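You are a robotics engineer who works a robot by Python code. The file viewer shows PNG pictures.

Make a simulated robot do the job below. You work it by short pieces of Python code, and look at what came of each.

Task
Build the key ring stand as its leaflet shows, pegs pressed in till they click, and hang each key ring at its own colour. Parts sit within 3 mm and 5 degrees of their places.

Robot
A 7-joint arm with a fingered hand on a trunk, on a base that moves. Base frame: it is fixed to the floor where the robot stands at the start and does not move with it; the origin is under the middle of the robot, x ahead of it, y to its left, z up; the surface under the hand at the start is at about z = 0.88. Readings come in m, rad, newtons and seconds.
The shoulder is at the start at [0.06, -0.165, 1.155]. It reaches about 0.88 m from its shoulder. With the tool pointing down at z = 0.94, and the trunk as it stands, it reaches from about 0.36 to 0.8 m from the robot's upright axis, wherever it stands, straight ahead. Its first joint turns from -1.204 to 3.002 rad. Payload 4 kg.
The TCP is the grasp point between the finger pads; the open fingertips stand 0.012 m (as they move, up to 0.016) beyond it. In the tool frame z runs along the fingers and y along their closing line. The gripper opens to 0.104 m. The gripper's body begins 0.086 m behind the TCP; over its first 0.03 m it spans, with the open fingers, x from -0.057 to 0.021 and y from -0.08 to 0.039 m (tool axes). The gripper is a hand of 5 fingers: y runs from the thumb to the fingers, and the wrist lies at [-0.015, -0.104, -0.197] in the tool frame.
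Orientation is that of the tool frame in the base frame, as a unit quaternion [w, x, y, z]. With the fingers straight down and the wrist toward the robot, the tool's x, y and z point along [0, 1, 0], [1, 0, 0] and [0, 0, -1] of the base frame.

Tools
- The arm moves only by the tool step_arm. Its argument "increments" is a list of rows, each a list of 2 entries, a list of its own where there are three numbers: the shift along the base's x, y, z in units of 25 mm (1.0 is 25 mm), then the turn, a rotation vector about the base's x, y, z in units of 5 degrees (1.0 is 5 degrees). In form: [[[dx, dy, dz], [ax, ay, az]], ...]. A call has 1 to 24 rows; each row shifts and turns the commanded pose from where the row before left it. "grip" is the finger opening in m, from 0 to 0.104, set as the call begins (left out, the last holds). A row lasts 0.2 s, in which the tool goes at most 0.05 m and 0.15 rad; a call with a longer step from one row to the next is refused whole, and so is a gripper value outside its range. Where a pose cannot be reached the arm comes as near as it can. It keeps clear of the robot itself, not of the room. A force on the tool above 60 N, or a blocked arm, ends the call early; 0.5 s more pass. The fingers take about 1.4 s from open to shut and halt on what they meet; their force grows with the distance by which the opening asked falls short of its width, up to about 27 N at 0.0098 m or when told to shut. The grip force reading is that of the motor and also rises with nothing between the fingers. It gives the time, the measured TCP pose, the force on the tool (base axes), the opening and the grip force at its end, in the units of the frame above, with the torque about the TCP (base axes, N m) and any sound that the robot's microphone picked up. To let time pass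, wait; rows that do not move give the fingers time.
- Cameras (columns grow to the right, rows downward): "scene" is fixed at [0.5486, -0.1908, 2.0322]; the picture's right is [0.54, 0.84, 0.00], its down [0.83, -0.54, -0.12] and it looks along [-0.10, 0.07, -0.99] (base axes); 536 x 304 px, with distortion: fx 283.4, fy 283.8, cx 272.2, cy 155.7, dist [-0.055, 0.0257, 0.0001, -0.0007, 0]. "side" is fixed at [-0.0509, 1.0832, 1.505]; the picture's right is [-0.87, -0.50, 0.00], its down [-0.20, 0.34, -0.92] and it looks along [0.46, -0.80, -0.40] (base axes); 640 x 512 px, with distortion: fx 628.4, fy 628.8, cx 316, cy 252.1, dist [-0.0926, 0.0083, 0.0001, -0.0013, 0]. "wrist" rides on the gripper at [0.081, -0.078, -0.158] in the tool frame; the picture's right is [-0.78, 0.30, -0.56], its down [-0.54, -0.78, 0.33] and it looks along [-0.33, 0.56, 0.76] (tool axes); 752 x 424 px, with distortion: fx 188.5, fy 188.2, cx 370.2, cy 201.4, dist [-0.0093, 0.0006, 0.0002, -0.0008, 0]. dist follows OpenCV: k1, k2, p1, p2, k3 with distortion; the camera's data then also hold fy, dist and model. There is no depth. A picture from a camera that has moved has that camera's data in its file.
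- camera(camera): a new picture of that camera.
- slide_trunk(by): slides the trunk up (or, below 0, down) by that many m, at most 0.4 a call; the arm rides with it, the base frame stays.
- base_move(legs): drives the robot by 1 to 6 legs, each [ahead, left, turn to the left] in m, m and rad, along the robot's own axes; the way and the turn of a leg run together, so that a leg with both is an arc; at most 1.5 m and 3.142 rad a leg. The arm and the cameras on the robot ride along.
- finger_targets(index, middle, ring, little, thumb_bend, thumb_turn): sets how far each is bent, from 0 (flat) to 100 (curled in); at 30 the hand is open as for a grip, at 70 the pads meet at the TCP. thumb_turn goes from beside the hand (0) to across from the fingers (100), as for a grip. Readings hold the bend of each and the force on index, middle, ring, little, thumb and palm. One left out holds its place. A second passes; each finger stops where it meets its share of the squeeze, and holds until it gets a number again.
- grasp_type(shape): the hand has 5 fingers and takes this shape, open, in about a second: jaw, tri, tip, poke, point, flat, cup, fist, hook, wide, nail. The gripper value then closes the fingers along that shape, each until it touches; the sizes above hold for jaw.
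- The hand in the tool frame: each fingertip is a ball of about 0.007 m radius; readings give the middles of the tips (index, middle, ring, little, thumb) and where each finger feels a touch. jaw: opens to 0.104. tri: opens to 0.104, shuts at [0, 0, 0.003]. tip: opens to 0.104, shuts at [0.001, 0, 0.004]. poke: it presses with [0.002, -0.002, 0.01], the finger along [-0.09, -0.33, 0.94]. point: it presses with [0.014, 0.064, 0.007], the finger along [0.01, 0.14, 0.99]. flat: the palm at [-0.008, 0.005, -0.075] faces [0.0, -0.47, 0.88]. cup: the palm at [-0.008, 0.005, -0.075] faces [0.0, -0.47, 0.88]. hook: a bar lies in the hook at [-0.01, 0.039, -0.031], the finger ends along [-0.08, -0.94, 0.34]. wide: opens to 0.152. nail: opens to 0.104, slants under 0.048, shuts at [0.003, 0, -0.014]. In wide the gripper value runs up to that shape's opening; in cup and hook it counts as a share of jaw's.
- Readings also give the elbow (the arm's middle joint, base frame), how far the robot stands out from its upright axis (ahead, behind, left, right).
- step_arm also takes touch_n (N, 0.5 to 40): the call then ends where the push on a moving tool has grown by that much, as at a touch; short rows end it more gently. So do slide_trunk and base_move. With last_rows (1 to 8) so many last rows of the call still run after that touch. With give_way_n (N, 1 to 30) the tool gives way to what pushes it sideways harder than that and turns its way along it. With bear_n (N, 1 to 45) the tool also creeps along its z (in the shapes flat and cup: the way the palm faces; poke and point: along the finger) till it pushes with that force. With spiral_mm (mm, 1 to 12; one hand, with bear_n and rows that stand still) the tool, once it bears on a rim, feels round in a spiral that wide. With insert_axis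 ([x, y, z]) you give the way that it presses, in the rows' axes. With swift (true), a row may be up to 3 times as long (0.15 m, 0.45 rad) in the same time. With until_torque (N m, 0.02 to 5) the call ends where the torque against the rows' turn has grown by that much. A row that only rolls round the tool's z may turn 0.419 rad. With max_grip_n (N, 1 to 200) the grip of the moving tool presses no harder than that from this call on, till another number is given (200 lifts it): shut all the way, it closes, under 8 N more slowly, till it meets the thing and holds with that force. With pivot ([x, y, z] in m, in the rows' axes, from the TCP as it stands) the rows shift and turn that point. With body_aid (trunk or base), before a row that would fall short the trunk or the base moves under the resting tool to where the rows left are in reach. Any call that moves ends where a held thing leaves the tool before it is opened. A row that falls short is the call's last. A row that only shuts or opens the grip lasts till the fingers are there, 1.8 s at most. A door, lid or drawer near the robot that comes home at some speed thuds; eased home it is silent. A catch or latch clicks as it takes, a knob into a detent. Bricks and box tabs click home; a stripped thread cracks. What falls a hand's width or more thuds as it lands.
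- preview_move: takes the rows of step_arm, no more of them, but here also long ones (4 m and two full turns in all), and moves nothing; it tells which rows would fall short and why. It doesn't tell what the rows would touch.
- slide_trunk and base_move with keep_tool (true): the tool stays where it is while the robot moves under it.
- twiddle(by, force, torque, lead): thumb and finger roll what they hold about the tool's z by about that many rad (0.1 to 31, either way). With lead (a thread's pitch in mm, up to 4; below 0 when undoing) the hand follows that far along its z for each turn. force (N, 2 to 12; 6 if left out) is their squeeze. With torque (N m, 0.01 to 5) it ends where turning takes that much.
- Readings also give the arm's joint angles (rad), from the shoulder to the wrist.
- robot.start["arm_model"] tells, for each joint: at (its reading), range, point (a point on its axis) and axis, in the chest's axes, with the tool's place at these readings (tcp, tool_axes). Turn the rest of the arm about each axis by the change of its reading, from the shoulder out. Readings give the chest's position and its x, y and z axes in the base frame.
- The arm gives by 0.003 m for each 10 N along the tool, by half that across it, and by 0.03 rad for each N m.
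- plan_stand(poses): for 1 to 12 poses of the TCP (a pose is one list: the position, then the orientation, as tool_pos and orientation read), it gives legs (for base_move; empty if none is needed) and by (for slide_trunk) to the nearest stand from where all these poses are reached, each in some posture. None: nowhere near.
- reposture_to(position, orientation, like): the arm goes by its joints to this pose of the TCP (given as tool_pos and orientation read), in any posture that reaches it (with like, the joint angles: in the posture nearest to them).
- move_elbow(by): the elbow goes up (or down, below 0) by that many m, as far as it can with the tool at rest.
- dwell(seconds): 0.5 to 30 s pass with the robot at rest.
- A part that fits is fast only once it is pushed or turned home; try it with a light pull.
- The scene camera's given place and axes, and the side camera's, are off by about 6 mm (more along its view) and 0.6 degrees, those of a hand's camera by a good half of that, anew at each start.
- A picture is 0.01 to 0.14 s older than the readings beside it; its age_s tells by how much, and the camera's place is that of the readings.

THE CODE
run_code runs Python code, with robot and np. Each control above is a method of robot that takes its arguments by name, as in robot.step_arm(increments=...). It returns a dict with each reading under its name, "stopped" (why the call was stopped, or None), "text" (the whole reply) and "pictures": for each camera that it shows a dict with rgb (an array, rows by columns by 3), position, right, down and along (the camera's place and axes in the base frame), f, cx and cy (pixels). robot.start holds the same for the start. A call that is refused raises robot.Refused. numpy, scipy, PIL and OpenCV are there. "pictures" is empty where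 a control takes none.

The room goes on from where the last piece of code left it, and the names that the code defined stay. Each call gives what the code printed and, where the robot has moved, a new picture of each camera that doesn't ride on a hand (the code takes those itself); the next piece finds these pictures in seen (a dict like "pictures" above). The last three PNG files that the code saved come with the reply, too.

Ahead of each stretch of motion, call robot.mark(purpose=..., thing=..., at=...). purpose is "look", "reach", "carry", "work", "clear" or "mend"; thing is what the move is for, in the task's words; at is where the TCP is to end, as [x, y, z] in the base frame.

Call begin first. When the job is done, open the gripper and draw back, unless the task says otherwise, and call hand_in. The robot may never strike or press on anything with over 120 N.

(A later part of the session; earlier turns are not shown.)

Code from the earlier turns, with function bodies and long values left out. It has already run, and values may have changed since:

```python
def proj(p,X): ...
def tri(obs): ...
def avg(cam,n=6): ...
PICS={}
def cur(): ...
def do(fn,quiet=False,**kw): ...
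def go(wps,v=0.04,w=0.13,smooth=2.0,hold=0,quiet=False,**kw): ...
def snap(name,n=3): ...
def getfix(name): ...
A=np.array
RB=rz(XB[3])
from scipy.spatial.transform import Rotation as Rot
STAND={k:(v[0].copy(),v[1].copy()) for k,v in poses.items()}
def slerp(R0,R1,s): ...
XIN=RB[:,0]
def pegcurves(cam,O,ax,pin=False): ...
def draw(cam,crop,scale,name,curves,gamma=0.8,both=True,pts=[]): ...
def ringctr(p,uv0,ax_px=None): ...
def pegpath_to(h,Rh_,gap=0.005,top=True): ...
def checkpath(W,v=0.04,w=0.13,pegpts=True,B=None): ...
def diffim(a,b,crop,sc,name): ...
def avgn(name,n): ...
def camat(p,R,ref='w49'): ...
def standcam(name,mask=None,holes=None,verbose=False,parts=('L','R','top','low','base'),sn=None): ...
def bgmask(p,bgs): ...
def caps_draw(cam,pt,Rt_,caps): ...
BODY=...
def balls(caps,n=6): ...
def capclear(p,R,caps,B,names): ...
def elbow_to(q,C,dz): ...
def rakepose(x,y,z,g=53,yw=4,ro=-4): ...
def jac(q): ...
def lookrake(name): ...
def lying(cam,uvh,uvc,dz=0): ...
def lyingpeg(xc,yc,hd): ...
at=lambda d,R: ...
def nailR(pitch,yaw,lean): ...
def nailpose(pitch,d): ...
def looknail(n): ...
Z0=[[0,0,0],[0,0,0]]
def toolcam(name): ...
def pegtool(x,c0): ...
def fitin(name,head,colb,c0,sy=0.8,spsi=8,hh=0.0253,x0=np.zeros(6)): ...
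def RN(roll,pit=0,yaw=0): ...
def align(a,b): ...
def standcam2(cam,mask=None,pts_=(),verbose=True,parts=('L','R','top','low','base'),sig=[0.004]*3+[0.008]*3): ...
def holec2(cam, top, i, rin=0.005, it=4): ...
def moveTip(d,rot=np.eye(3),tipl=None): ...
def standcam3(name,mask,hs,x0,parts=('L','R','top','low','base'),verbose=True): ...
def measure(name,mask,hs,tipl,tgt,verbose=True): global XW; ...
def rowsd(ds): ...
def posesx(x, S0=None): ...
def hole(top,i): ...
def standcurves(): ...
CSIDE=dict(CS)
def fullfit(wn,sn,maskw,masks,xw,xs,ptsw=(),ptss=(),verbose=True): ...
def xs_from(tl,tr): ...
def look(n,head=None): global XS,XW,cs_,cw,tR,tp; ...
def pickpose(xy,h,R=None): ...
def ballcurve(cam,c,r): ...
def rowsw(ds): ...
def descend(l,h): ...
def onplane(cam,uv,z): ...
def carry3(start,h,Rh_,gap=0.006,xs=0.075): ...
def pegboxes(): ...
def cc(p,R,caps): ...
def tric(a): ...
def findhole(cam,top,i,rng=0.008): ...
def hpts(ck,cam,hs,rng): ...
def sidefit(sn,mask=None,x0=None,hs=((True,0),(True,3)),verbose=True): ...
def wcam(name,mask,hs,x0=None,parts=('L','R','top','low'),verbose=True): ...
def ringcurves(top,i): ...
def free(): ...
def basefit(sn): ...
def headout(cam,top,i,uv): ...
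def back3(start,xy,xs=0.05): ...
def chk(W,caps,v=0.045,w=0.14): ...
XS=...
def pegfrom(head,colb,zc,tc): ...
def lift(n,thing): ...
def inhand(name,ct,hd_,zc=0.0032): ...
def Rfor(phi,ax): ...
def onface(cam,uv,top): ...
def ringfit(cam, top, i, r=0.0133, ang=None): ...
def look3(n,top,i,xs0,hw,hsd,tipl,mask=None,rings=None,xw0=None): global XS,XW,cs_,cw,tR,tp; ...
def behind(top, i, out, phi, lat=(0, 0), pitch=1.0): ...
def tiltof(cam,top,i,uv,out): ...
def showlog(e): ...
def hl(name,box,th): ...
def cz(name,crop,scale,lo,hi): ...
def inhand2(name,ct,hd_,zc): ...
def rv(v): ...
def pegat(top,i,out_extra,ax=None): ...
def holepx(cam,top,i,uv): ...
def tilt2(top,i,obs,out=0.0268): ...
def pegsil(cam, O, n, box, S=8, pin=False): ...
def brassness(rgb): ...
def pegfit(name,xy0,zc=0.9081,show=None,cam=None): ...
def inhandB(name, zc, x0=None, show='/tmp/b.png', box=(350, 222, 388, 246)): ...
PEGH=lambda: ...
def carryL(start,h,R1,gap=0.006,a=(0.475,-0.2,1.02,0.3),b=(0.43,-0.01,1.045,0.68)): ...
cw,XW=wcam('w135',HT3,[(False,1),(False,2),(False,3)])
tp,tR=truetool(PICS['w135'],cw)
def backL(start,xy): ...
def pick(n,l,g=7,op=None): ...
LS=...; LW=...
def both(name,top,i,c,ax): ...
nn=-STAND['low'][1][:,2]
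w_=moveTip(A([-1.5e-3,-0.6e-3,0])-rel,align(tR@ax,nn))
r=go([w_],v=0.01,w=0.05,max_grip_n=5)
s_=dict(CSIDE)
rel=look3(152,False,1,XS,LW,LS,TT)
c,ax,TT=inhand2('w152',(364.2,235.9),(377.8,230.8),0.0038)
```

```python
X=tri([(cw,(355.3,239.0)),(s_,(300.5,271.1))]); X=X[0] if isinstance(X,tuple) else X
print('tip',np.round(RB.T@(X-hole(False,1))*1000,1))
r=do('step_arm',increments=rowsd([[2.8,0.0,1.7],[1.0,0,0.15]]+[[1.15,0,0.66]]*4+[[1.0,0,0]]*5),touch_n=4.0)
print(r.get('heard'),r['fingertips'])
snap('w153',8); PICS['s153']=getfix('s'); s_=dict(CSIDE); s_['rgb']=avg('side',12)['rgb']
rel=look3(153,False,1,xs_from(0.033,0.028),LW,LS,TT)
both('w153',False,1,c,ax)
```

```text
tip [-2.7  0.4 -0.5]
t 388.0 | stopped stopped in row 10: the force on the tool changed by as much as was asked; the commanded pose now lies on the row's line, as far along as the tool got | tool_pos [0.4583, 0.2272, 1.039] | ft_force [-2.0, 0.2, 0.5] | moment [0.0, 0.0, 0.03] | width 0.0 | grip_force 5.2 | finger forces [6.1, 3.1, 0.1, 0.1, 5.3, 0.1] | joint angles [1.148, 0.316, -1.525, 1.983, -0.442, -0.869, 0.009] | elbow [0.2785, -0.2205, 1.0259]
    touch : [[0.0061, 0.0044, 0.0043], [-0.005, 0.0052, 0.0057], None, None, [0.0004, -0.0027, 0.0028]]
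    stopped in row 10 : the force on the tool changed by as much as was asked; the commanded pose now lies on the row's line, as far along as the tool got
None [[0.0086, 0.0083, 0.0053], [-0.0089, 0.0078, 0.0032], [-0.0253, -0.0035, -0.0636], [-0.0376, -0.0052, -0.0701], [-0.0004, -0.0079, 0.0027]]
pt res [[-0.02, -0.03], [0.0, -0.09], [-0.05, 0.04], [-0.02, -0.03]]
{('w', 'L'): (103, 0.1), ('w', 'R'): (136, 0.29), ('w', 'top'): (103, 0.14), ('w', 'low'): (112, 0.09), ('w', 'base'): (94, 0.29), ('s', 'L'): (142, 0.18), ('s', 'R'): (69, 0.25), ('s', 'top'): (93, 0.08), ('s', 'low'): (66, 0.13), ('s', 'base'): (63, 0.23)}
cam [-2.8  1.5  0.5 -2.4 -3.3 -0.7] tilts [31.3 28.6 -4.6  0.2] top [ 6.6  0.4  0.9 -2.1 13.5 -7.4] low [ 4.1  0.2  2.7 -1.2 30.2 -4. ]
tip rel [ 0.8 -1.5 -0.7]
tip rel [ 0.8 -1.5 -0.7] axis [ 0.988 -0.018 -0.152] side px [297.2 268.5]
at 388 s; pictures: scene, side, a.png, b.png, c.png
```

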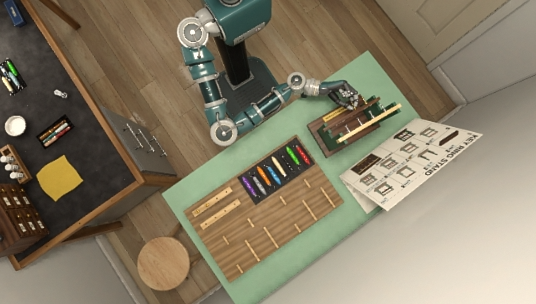

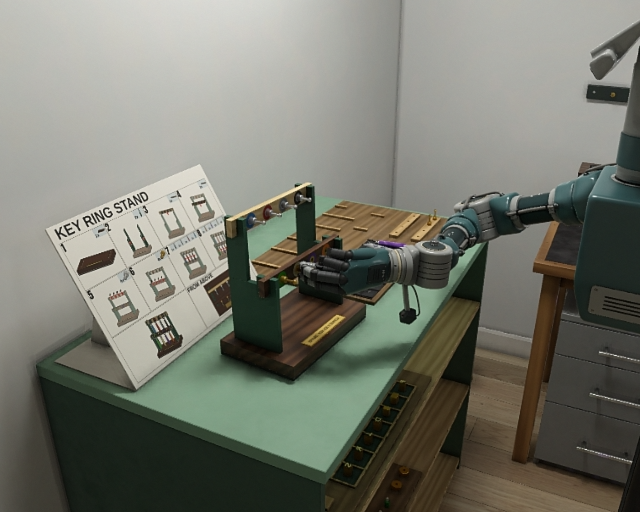

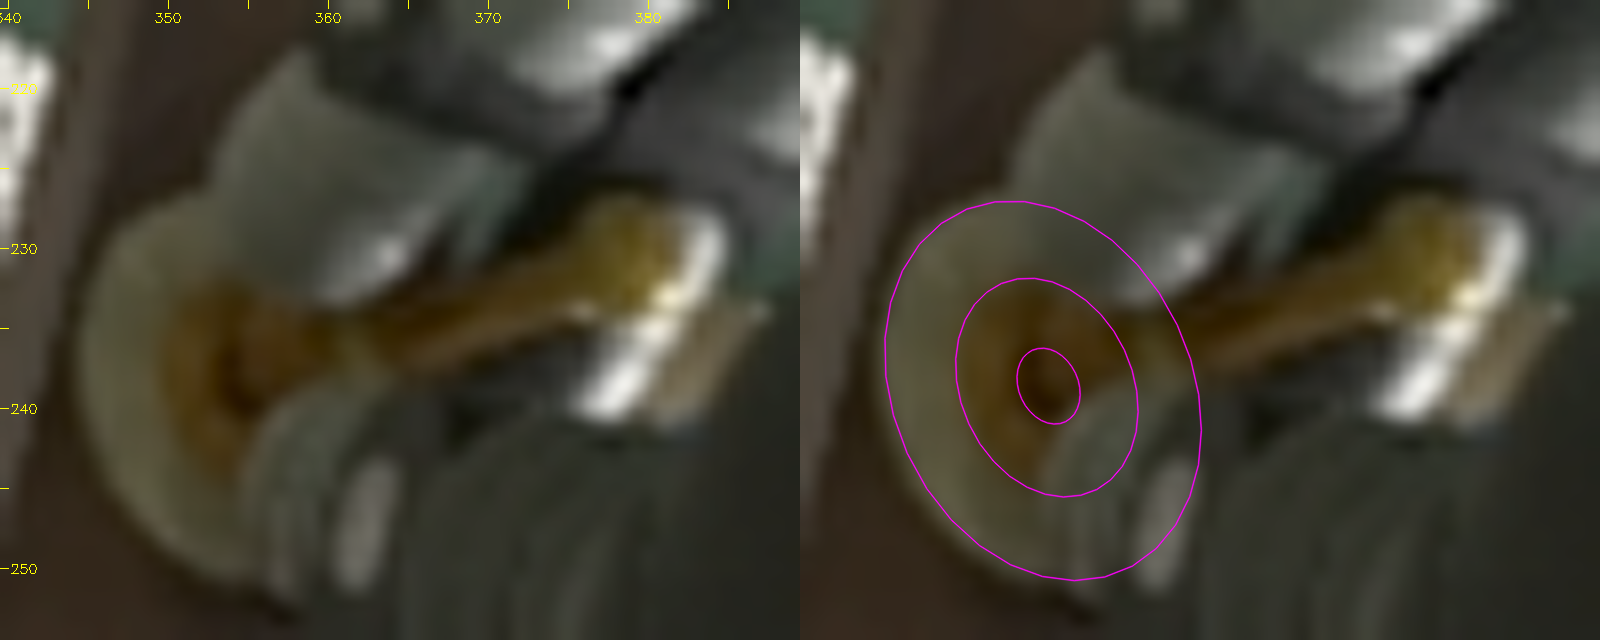

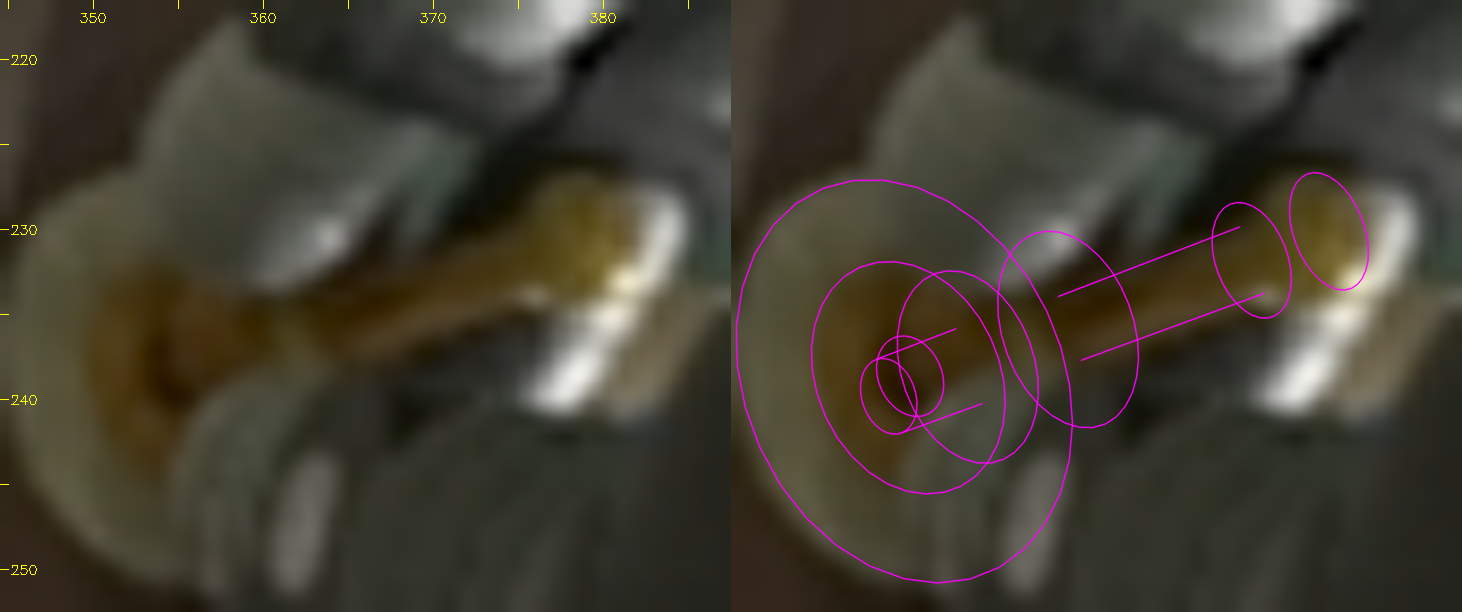

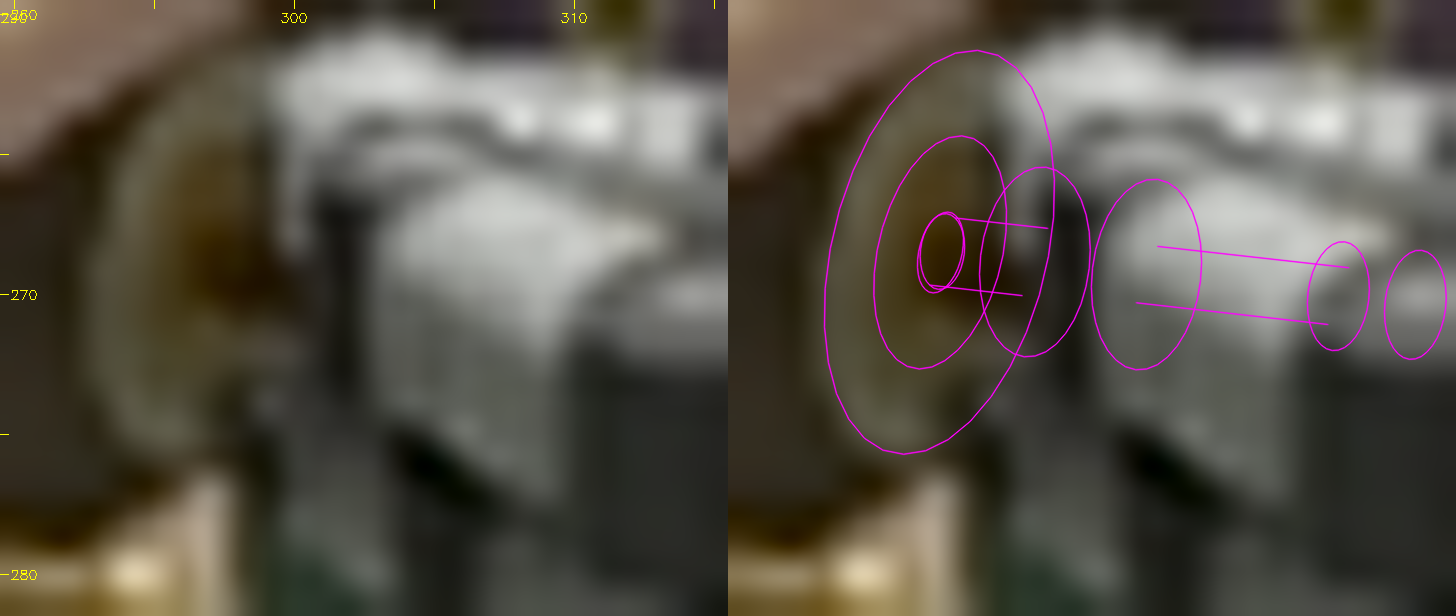

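```python
for o in (0.034,0.033,0.032): tiltof(cw,False,1,(378.6,230.5),o)
TT=tR.T@(hole(False,1)-tp)+A([0.0002,-0.0002,0.0008]); print(TT)
s=tiltof(cw,False,1,(378.6,230.5),0.0328)
Rl=STAND['low'][1]; hd=Rl@A([s[0],s[1],0.0328]); hd/=np.linalg.norm(hd)
D=align(hd,Rl[:,2]); print(np.degrees(Rot.from_matrix(D).as_rotvec()))
Rn=D@tR; pn=tp+tR@TT-Rn@TT; print(cc(pn,Rn,BODY+tric(0.011)))
```

```text
head offset y,z mm [-1.2  3.3] tilt 6.0
head offset y,z mm [-0.4  4.1] tilt 7.2
head offset y,z mm [0.3 4.9] tilt 8.8
[ 0.0032 -0.0019  0.019 ]
head offset y,z mm [-0.3  4.3] tilt 7.5
[-0.3396 -7.4056 -0.4914]
{'sides': 52.9, 'base': 73.9, 'top': 92.5, 'low': 1.5, 'table': 16.2, 'pegs': 20.3}
at 388 s; pictures: none, as the robot has not moved
```

```python
D6=rv(Rot.from_matrix(D).as_rotvec()*0.82)
w_=moveTip(A([0.001,0,0]),D6)
_=chk([w_],BODY+tric(0.011),v=0.01,w=0.04)
r=go([w_],v=0.01,w=0.04)
r=do('step_arm',increments=rowsd([[0.9,0,0]]*4+[[0.8,0,0]]*6),touch_n=5.0,max_grip_n=7)
print(r.get('heard'),r['fingertips'])
snap('w154',8); PICS['s154']=getfix('s'); s_=dict(CSIDE); s_['rgb']=avg('side',8)['rgb']
rel=look3(154,False,1,XS,LW,LS,TT)
O_,n_=pegat(False,1,0.003); print(proj(cw,O_+n_*0.0268))
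draw(cw,(346,218,390,252),17,'/tmp/b.png',pegcurves(cw,O_,n_,True),gamma=0.7)
```

```text
5 err 0.0001 margin 0.53 [0.024 0.065 0.177] [ 1.1   0.32 -1.54  1.96 -0.6  -0.84  0.03] elbow [ 0.271 -0.221  1.009]
[-2.0, -2.2, -2.4, -2.6, -2.7]
t 389.3 | stopped None | tool_pos [0.4585, 0.2269, 1.0362] | ft_force [-2.5, -0.1, -1.3] | moment [0.0, 0.01, 0.03] | width 0.0 | grip_force 4.7 | finger forces [6.1, 2.8, 0.0, 0.0, 5.8, 0.0] | joint angles [1.101, 0.312, -1.536, 1.953, -0.604, -0.846, 0.016] | elbow [0.2725, -0.2196, 1.0067]
    touch : [[0.0066, 0.0041, 0.0051], [-0.0051, 0.0053, 0.0067], None, None, [-0.0007, -0.0031, 0.0048]]
   err mm [-0.5 -0.4  1.7] deg [-0.09 -0.11 -0.08]
t 391.6 | stopped stopped in row 9: the force on the tool changed by as much as was asked; the commanded pose now lies on the row's line, as far along as the tool got | tool_pos [0.4607, 0.228, 1.0362] | ft_force [-3.8, 0.4, -0.6] | moment [-0.01, 0.0, 0.01] | width 0.0 | grip_force 6.4 | finger forces [6.0, 4.1, 0.0, 0.0, 7.1, 0.0] | joint angles [1.098, 0.314, -1.531, 1.944, -0.607, -0.829, 0.021] | elbow [0.272, -0.2214, 1.0073]
    touch : [[0.006, 0.0057, 0.0055], [-0.0039, 0.0059, 0.006], None, None, [0.0002, -0.0015, 0.004]]
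    stopped in row 9 : the force on the tool changed by as much as was asked; the commanded pose now lies on the row's line, as far along as the tool got
None [[0.0095, 0.0092, 0.0044], [-0.009, 0.0073, 0.0028], [-0.0246, -0.0042, -0.065], [-0.0376, -0.0052, -0.0701], [-0.0015, -0.007, 0.0032]]
pt res [[0.0, -0.0], [-0.04, 0.03], [-0.07, 0.09], [-0.05, -0.07], [-0.06, 0.02]]
{('w', 'L'): (111, 0.09), ('w', 'R'): (122, 0.25), ('w', 'top'): (96, 0.12), ('w', 'low'): (116, 0.08), ('w', 'base'): (93, 0.32), ('s', 'L'): (134, 0.2), ('s', 'R'): (64, 0.17), ('s', 'top'): (93, 0.1), ('s', 'low'): (68, 0.17), ('s', 'base'): (60, 0.2)}
cam [-1.4  2.7  0.6 -2.1 -2.7  1.1] tilts [32.7 30.4 -8.2 -3.4] top [ 7.1  1.2  0.9 -1.1  7.1 -4.1] low [ 4.4  0.7  2.7 -1.3 35.1 -2.2]
tip rel [ 3.   0.6 -0.4]
[377.4446 230.972 ]
at 392 s; pictures: scene, side, a.png, c.png, b.png
```

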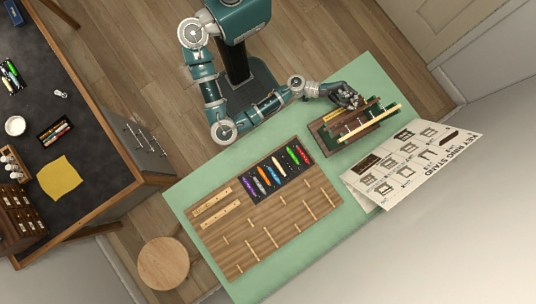

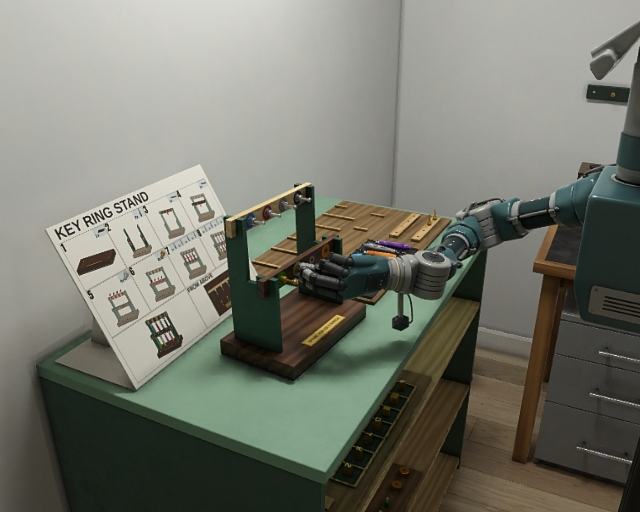

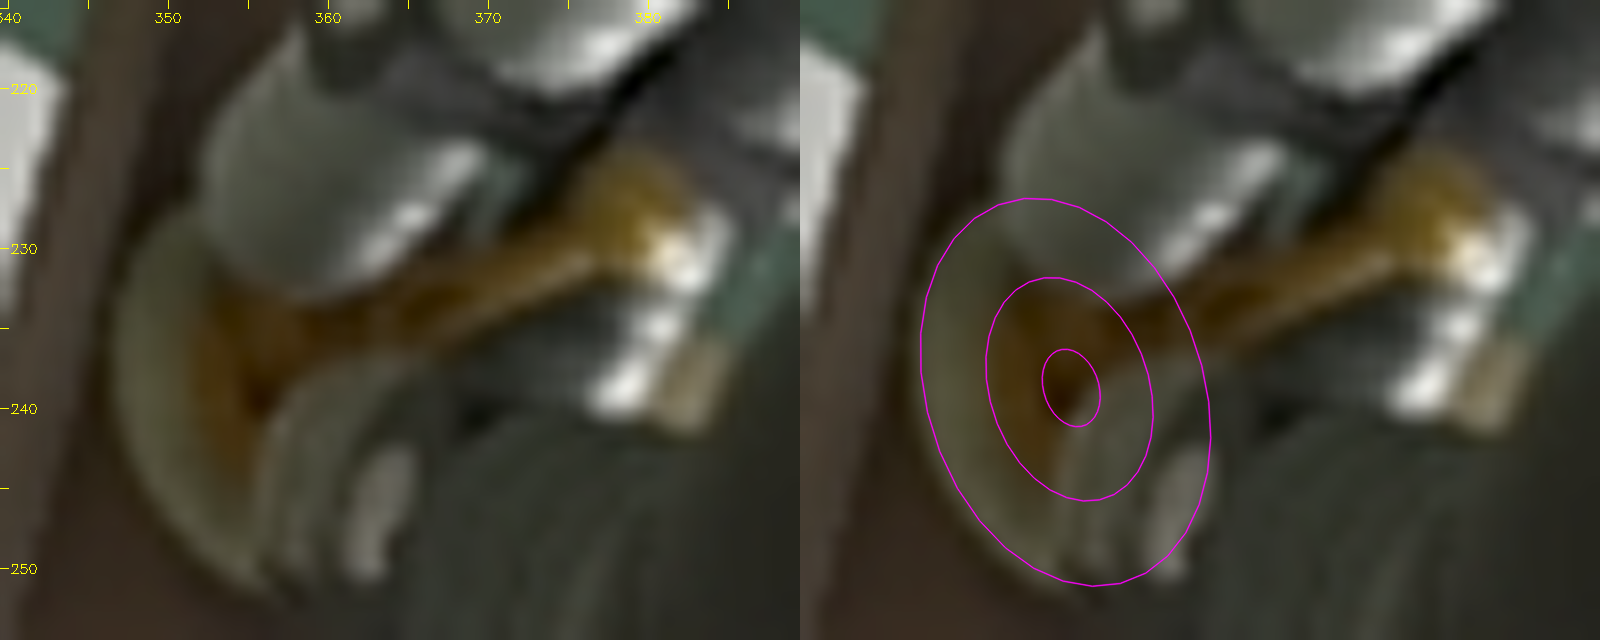

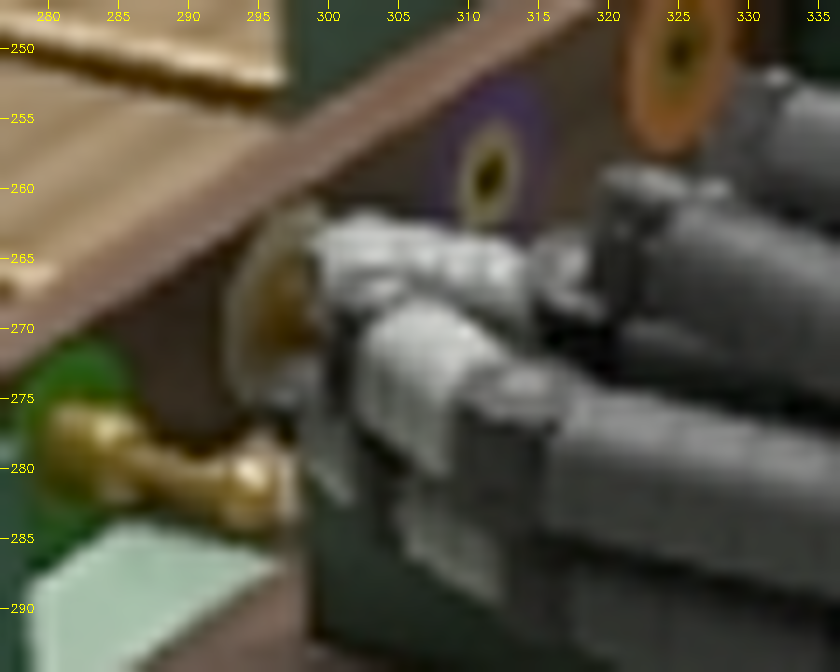

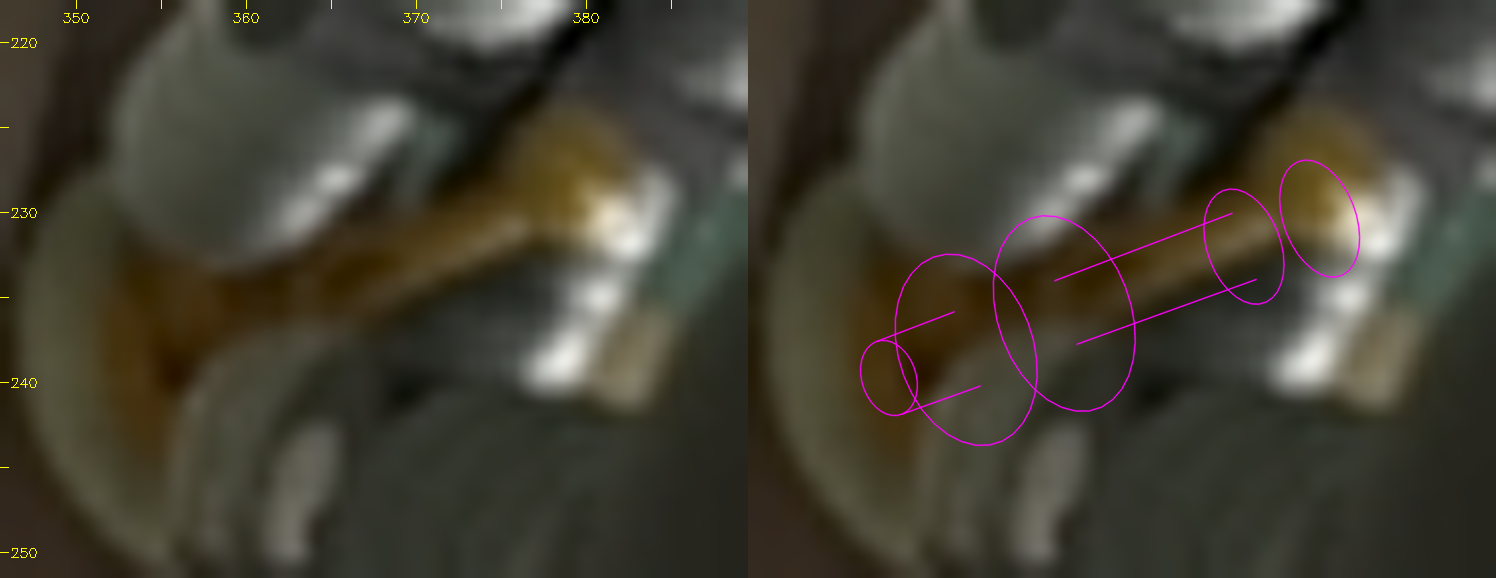

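```python
for o in (0.030,0.031): tiltof(cw,False,1,(379.0,228.0),o)
r=do('step_arm',increments=rowsd([[0.3,-0.8,0],[0.5,-0.8,0],[0.7,-0.7,0],[0.8,-0.3,0]]+[[0.8,0,0]]*4),touch_n=4.5)
print(r.get('heard'),r['fingertips'])
snap('w155',8); PICS['s155']=getfix('s'); s_=dict(CSIDE); s_['rgb']=avg('side',8)['rgb']
rel=look3(155,False,1,XS,LW,LS,TT)
O_,n_=pegat(False,1,0.003); print(proj(cw,O_+n_*0.0268))
draw(cw,(346,218,390,252),17,'/tmp/b.png',pegcurves(cw,O_,n_,True),gamma=0.7)
```

```text
head offset y,z mm [4.1 1.4] tilt 8.3
head offset y,z mm [3.2 0.4] tilt 6.0
t 393.5 | stopped stopped in row 7: the force on the tool changed by as much as was asked; the commanded pose now lies on the row's line, as far along as the tool got | tool_pos [0.4595, 0.2253, 1.0347] | ft_force [-2.8, 0.4, 0.3] | moment [-0.01, -0.03, 0.0] | width 0.0 | grip_force 6.6 | finger forces [6.2, 4.9, 0.0, 0.1, 6.8, 0.0] | joint angles [1.094, 0.318, -1.529, 1.95, -0.607, -0.833, 0.017] | elbow [0.2686, -0.2197, 1.0034]
    touch : [[0.0054, 0.008, 0.0051], [-0.003, 0.0056, 0.005], None, None, [-0.0001, -0.0013, 0.0037]]
    stopped in row 7 : the force on the tool changed by as much as was asked; the commanded pose now lies on the row's line, as far along as the tool got
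None [[0.0095, 0.0092, 0.0044], [-0.009, 0.0073, 0.0028], [-0.0246, -0.0042, -0.065], [-0.0376, -0.0052, -0.0701], [-0.0015, -0.007, 0.0032]]
pt res [[-0.0, 0.01], [-0.04, 0.09], [0.0, -0.01], [-0.11, -0.03]]
{('w', 'L'): (103, 0.08), ('w', 'R'): (130, 0.21), ('w', 'top'): (105, 0.09), ('w', 'low'): (111, 0.08), ('w', 'base'): (93, 0.37), ('s', 'L'): (132, 0.17), ('s', 'R'): (64, 0.27), ('s', 'top'): (92, 0.1), ('s', 'low'): (66, 0.13), ('s', 'base'): (61, 0.2)}
cam [-2.   2.4  0.3 -4.2 -2.1  0.2] tilts [33.2 27.8  5.   7.9] top [ 6.8 -1.4  1.  -1.   9.5 -3.7] low [ 4.2 -1.1  2.7 -1.4 29.2 -3.7]
tip rel [ 3.2  0.1 -0.4]
[377.5076 230.5305]
at 394 s; pictures: scene, side, a.png, c.png, b.png
```

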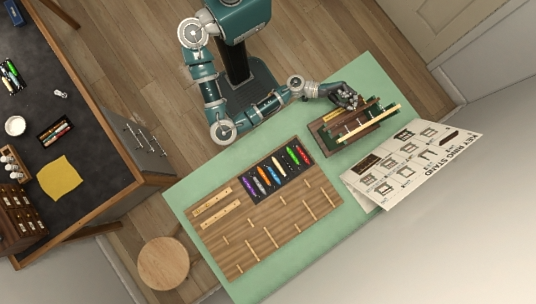

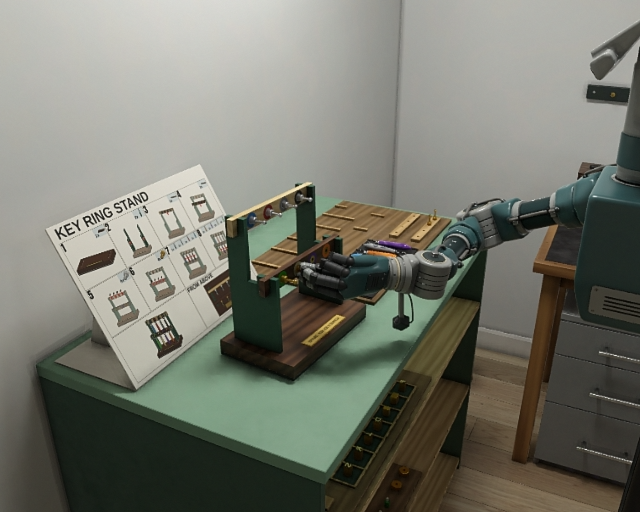

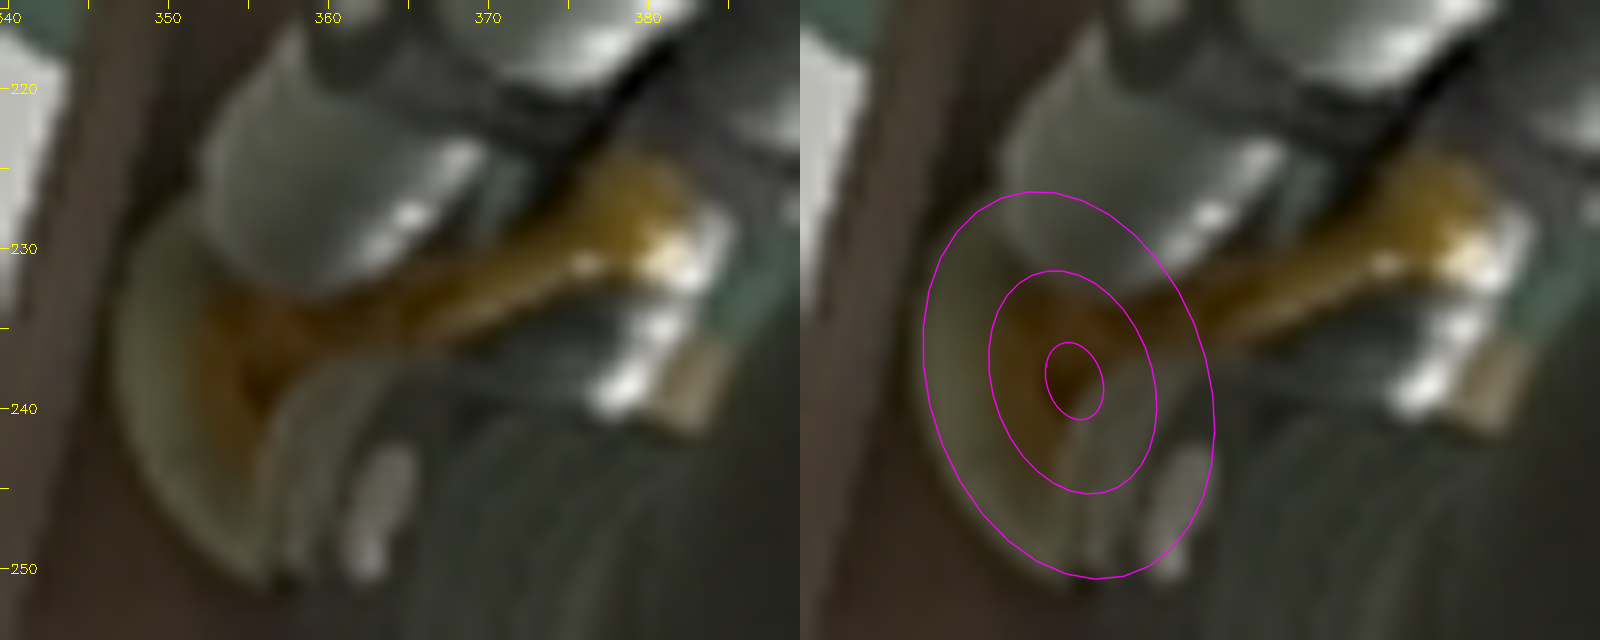

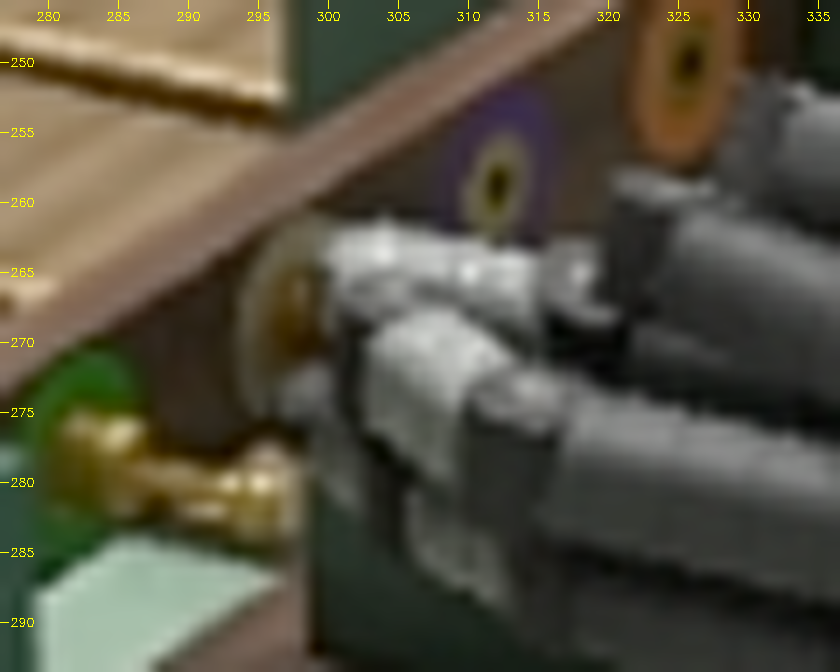

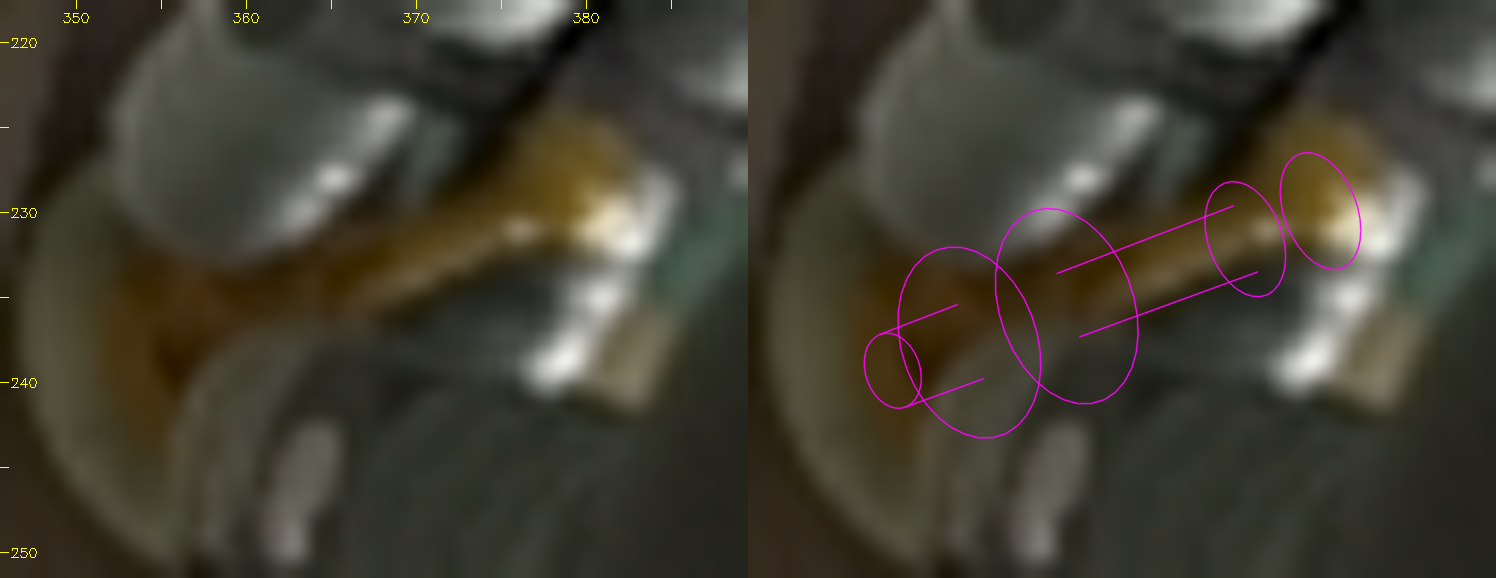

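```python
r=do('step_arm',increments=rowsd([[-1.0,0.2,-0.3],[-1.6,0.3,-0.85],[-1.6,0.2,-0.9],[-1.0,0,-0.6]]),max_grip_n=4)
r=do('step_arm',increments=[Z0],grip=0.021)
print(r['fingertips'],r.get('heard'))
snap('w156',8); PICS['s156']=getfix('s')
CTS=A([0.0002,0.0014,0.0118])
rel=look3(156,False,1,xs_from(0.002,0.002),LW,LS,CTS)
O_,n_=pegat(False,1,0.004); print(proj(cw,O_+n_*0.0268))
draw(cw,(346,218,390,252),17,'/tmp/b.png',pegcurves(cw,O_,n_,True),gamma=0.7)
```

```text
t 394.9 | stopped None | tool_pos [0.4575, 0.2257, 1.0337] | ft_force [-1.8, 0.0, 0.4] | moment [0.0, -0.02, 0.02] | width 0.0 | grip_force 2.6 | finger forces [4.8, 4.6, 0.0, 0.0, 3.5, 0.1] | joint angles [1.084, 0.318, -1.532, 1.96, -0.616, -0.845, 0.012] | elbow [0.2692, -0.2223, 1.0012]
    touch : [[0.0067, 0.0063, 0.0061], [-0.0053, 0.005, 0.0072], None, None, [0.0005, -0.0019, 0.0046]]
t 396.4 | stopped None | tool_pos [0.4572, 0.2257, 1.0342] | ft_force [-1.7, 0.2, -0.1] | moment [0.0, -0.02, -0.08] | width 0.02 | grip_force 0.1 | finger forces [0.0, 0.1, 0.0, 0.1, 1.5, 0.1] | joint angles [1.086, 0.318, -1.531, 1.96, -0.614, -0.845, 0.01] | elbow [0.2692, -0.2223, 1.0012]
    mean force : [-1.02, 0.08, -0.06]
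    touch : [None, None, None, None, [0.0026, -0.0218, 0.012]]
[[0.009, 0.018, 0.0034], [-0.0094, 0.0182, 0.0043], [-0.0248, -0.007, -0.0554], [-0.0367, -0.0097, -0.0629], [-0.0014, -0.0177, 0.0026]] None
pt res [[-0.02, 0.0], [0.02, -0.04], [-0.14, 0.15], [-0.12, -0.07]]
{('w', 'L'): (115, 0.11), ('w', 'R'): (120, 0.23), ('w', 'top'): (106, 0.11), ('w', 'low'): (109, 0.08), ('w', 'base'): (93, 0.18), ('s', 'L'): (124, 0.22), ('s', 'R'): (62, 0.11), ('s', 'top'): (91, 0.09), ('s', 'low'): (64, 0.12), ('s', 'base'): (63, 0.23)}
cam [-3.1  2.   0.7 -1.6 -0.  -1.4] tilts [ 1.2  0.5 21.1 24.8] top [ -0.1  -2.2   0.2  -0.8 -21.3  -4. ] low [ 0.1 -3.5  0.1 -1.7  1.9 -3.7]
tip rel [-5.3  4.3  2.4]
[376.5052 231.7309]
at 396 s; pictures: scene, side, a.png, c.png, b.png
```

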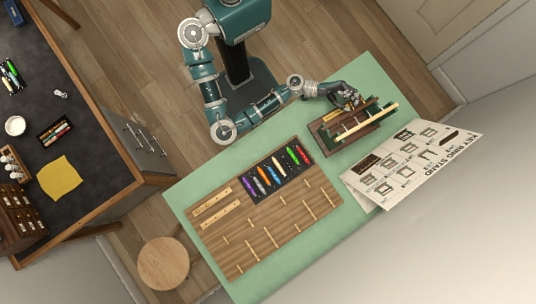

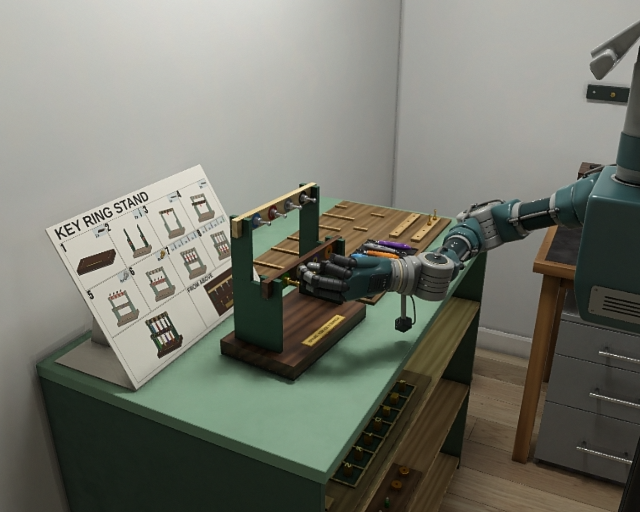

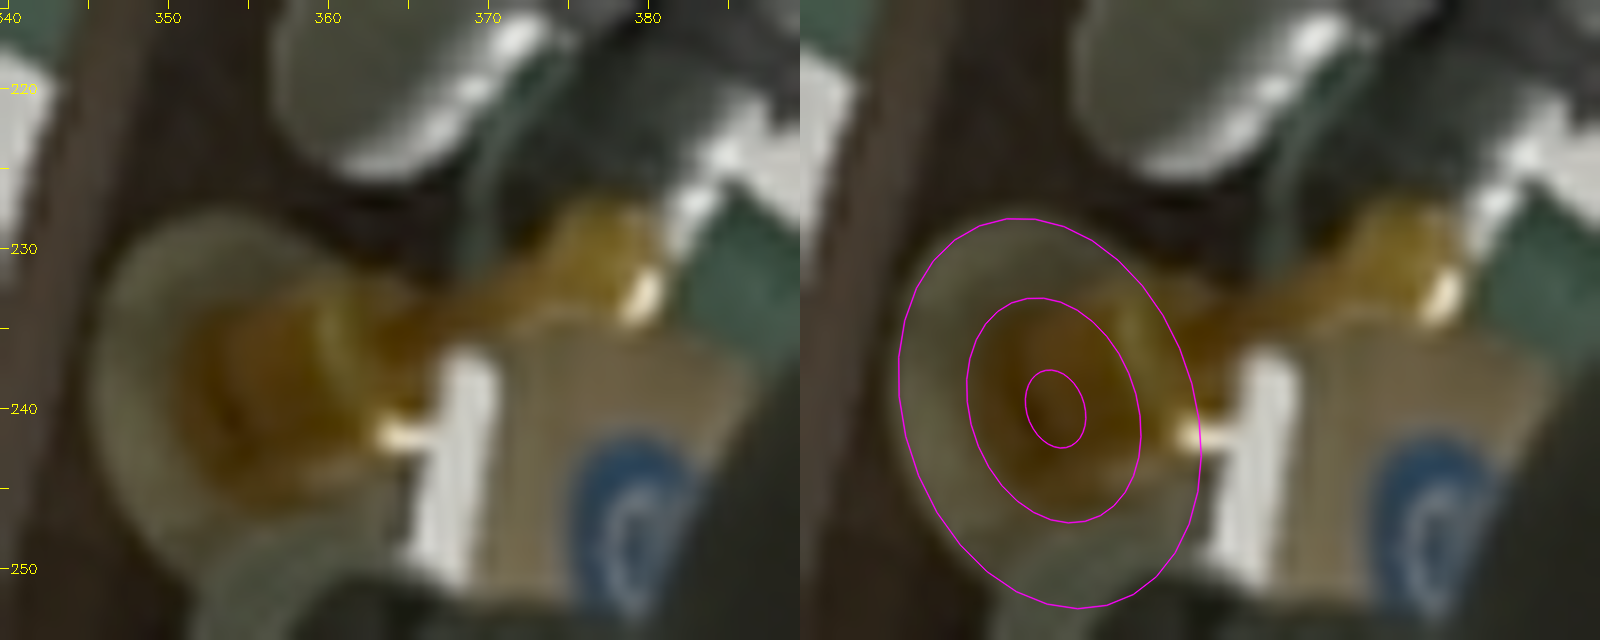

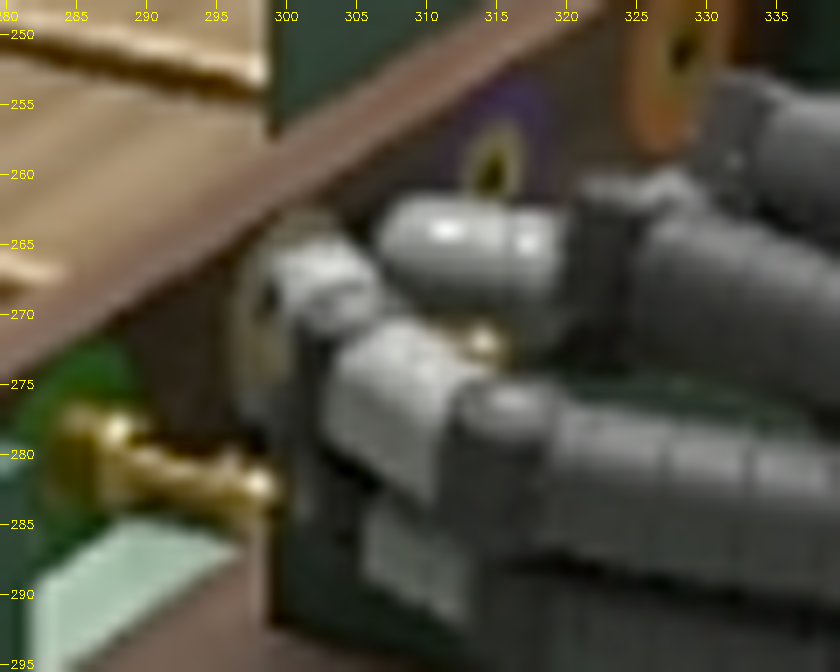

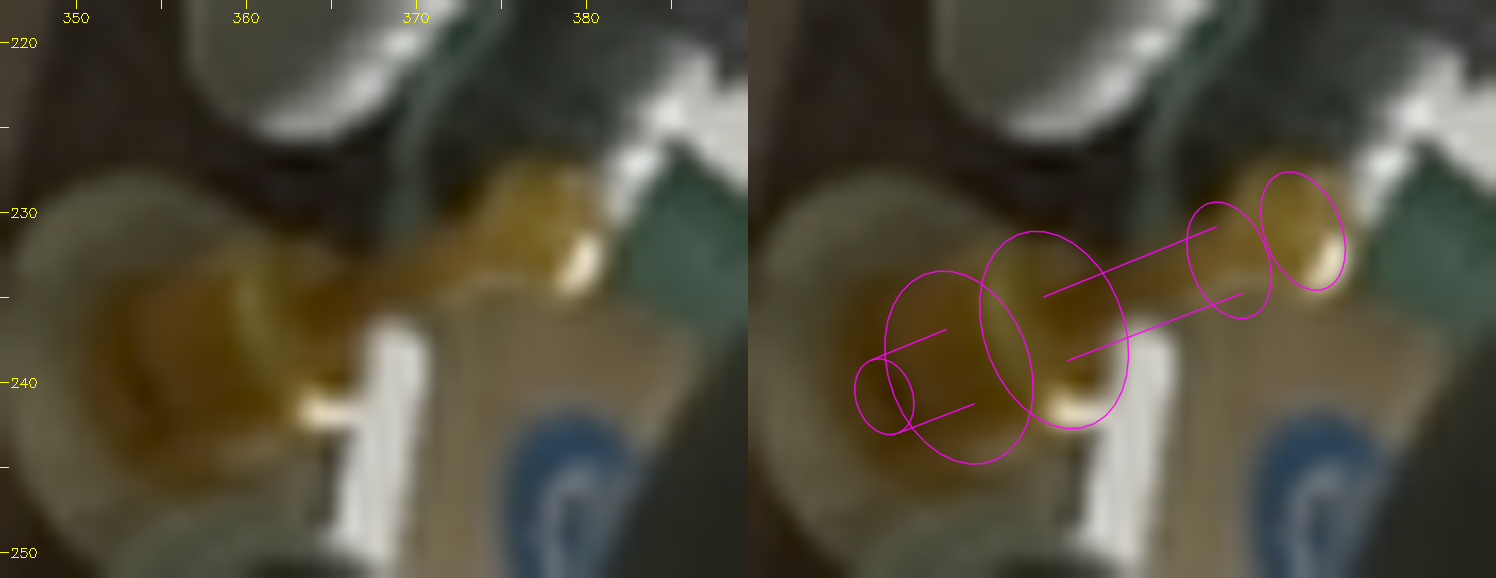

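```python
x_=xs_from(0,0); x_[10:13]=[-0.0002,-0.0003,-0.0003]; STAND.update(posesx(x_))
w_=behind(False,1,0.0148,-85,lat=(-0.0018,-0.0002),pitch=1.5)
Wt=[(cur()[0]-XIN*0.004,slerp(cur()[1],w_[1],0.15)),w_]
_=chk(Wt,BODY+tric(0.018),v=0.015,w=0.07)
r=go(Wt,v=0.015,w=0.07)
snap('w157',8); PICS['s157']=getfix('s')
rel=look3(157,False,1,x_,LW,LS,CTS)
O_,n_=pegat(False,1,0.004); print(proj(cw,O_+n_*0.0268))
draw(cw,(346,218,390,252),17,'/tmp/b.png',pegcurves(cw,O_,n_,True),gamma=0.7)
```

```text
5 err 0.0000 margin 0.49 [0.022 0.071 0.152] [ 1.1   0.26 -1.5   2.02 -0.4  -1.05 -0.06] elbow [ 0.275 -0.2    1.006]
[2.5, 6.1, 9.8, 12.1, 12.9]
t 398.0 | stopped None | tool_pos [0.4476, 0.228, 1.0326] | ft_force [0.3, 0.2, 1.4] | moment [0.0, -0.01, 0.0] | width 0.0209 | grip_force 0.1 | finger forces [0.1, 0.0, 0.0, 0.0, 0.0, 0.0] | joint angles [1.096, 0.25, -1.496, 2.009, -0.401, -1.047, -0.061] | elbow [0.2744, -0.1979, 1.0032]
   err mm [2.5 0.7 0.9] deg [ 0.08  0.04 -0.02]
pt res [[-0.02, -0.01], [0.04, 0.07], [-0.02, -0.08], [0.14, -0.05]]
{('w', 'L'): (115, 0.1), ('w', 'R'): (204, 0.15), ('w', 'top'): (89, 0.16), ('w', 'low'): (117, 0.1), ('w', 'base'): (93, 0.14), ('s', 'L'): (140, 0.23), ('s', 'R'): (72, 0.14), ('s', 'top'): (83, 0.13), ('s', 'low'): (73, 0.14), ('s', 'base'): (62, 0.21)}
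cam [-2.3  1.   0.2 -2.7 -0.3  0.8] tilts [ 0.8  0.9 -1.   1.9] top [ 0.1  0.5 -0.2 -3.4  0.2 -9.1] low [-0.2 -0.5 -0.2 -1.2  5.2 -4. ]
tip rel [-13.2   0.2  -0.2]
[370.7454 231.9575]
at 398 s; pictures: scene, side, a.png, c.png, b.png
```

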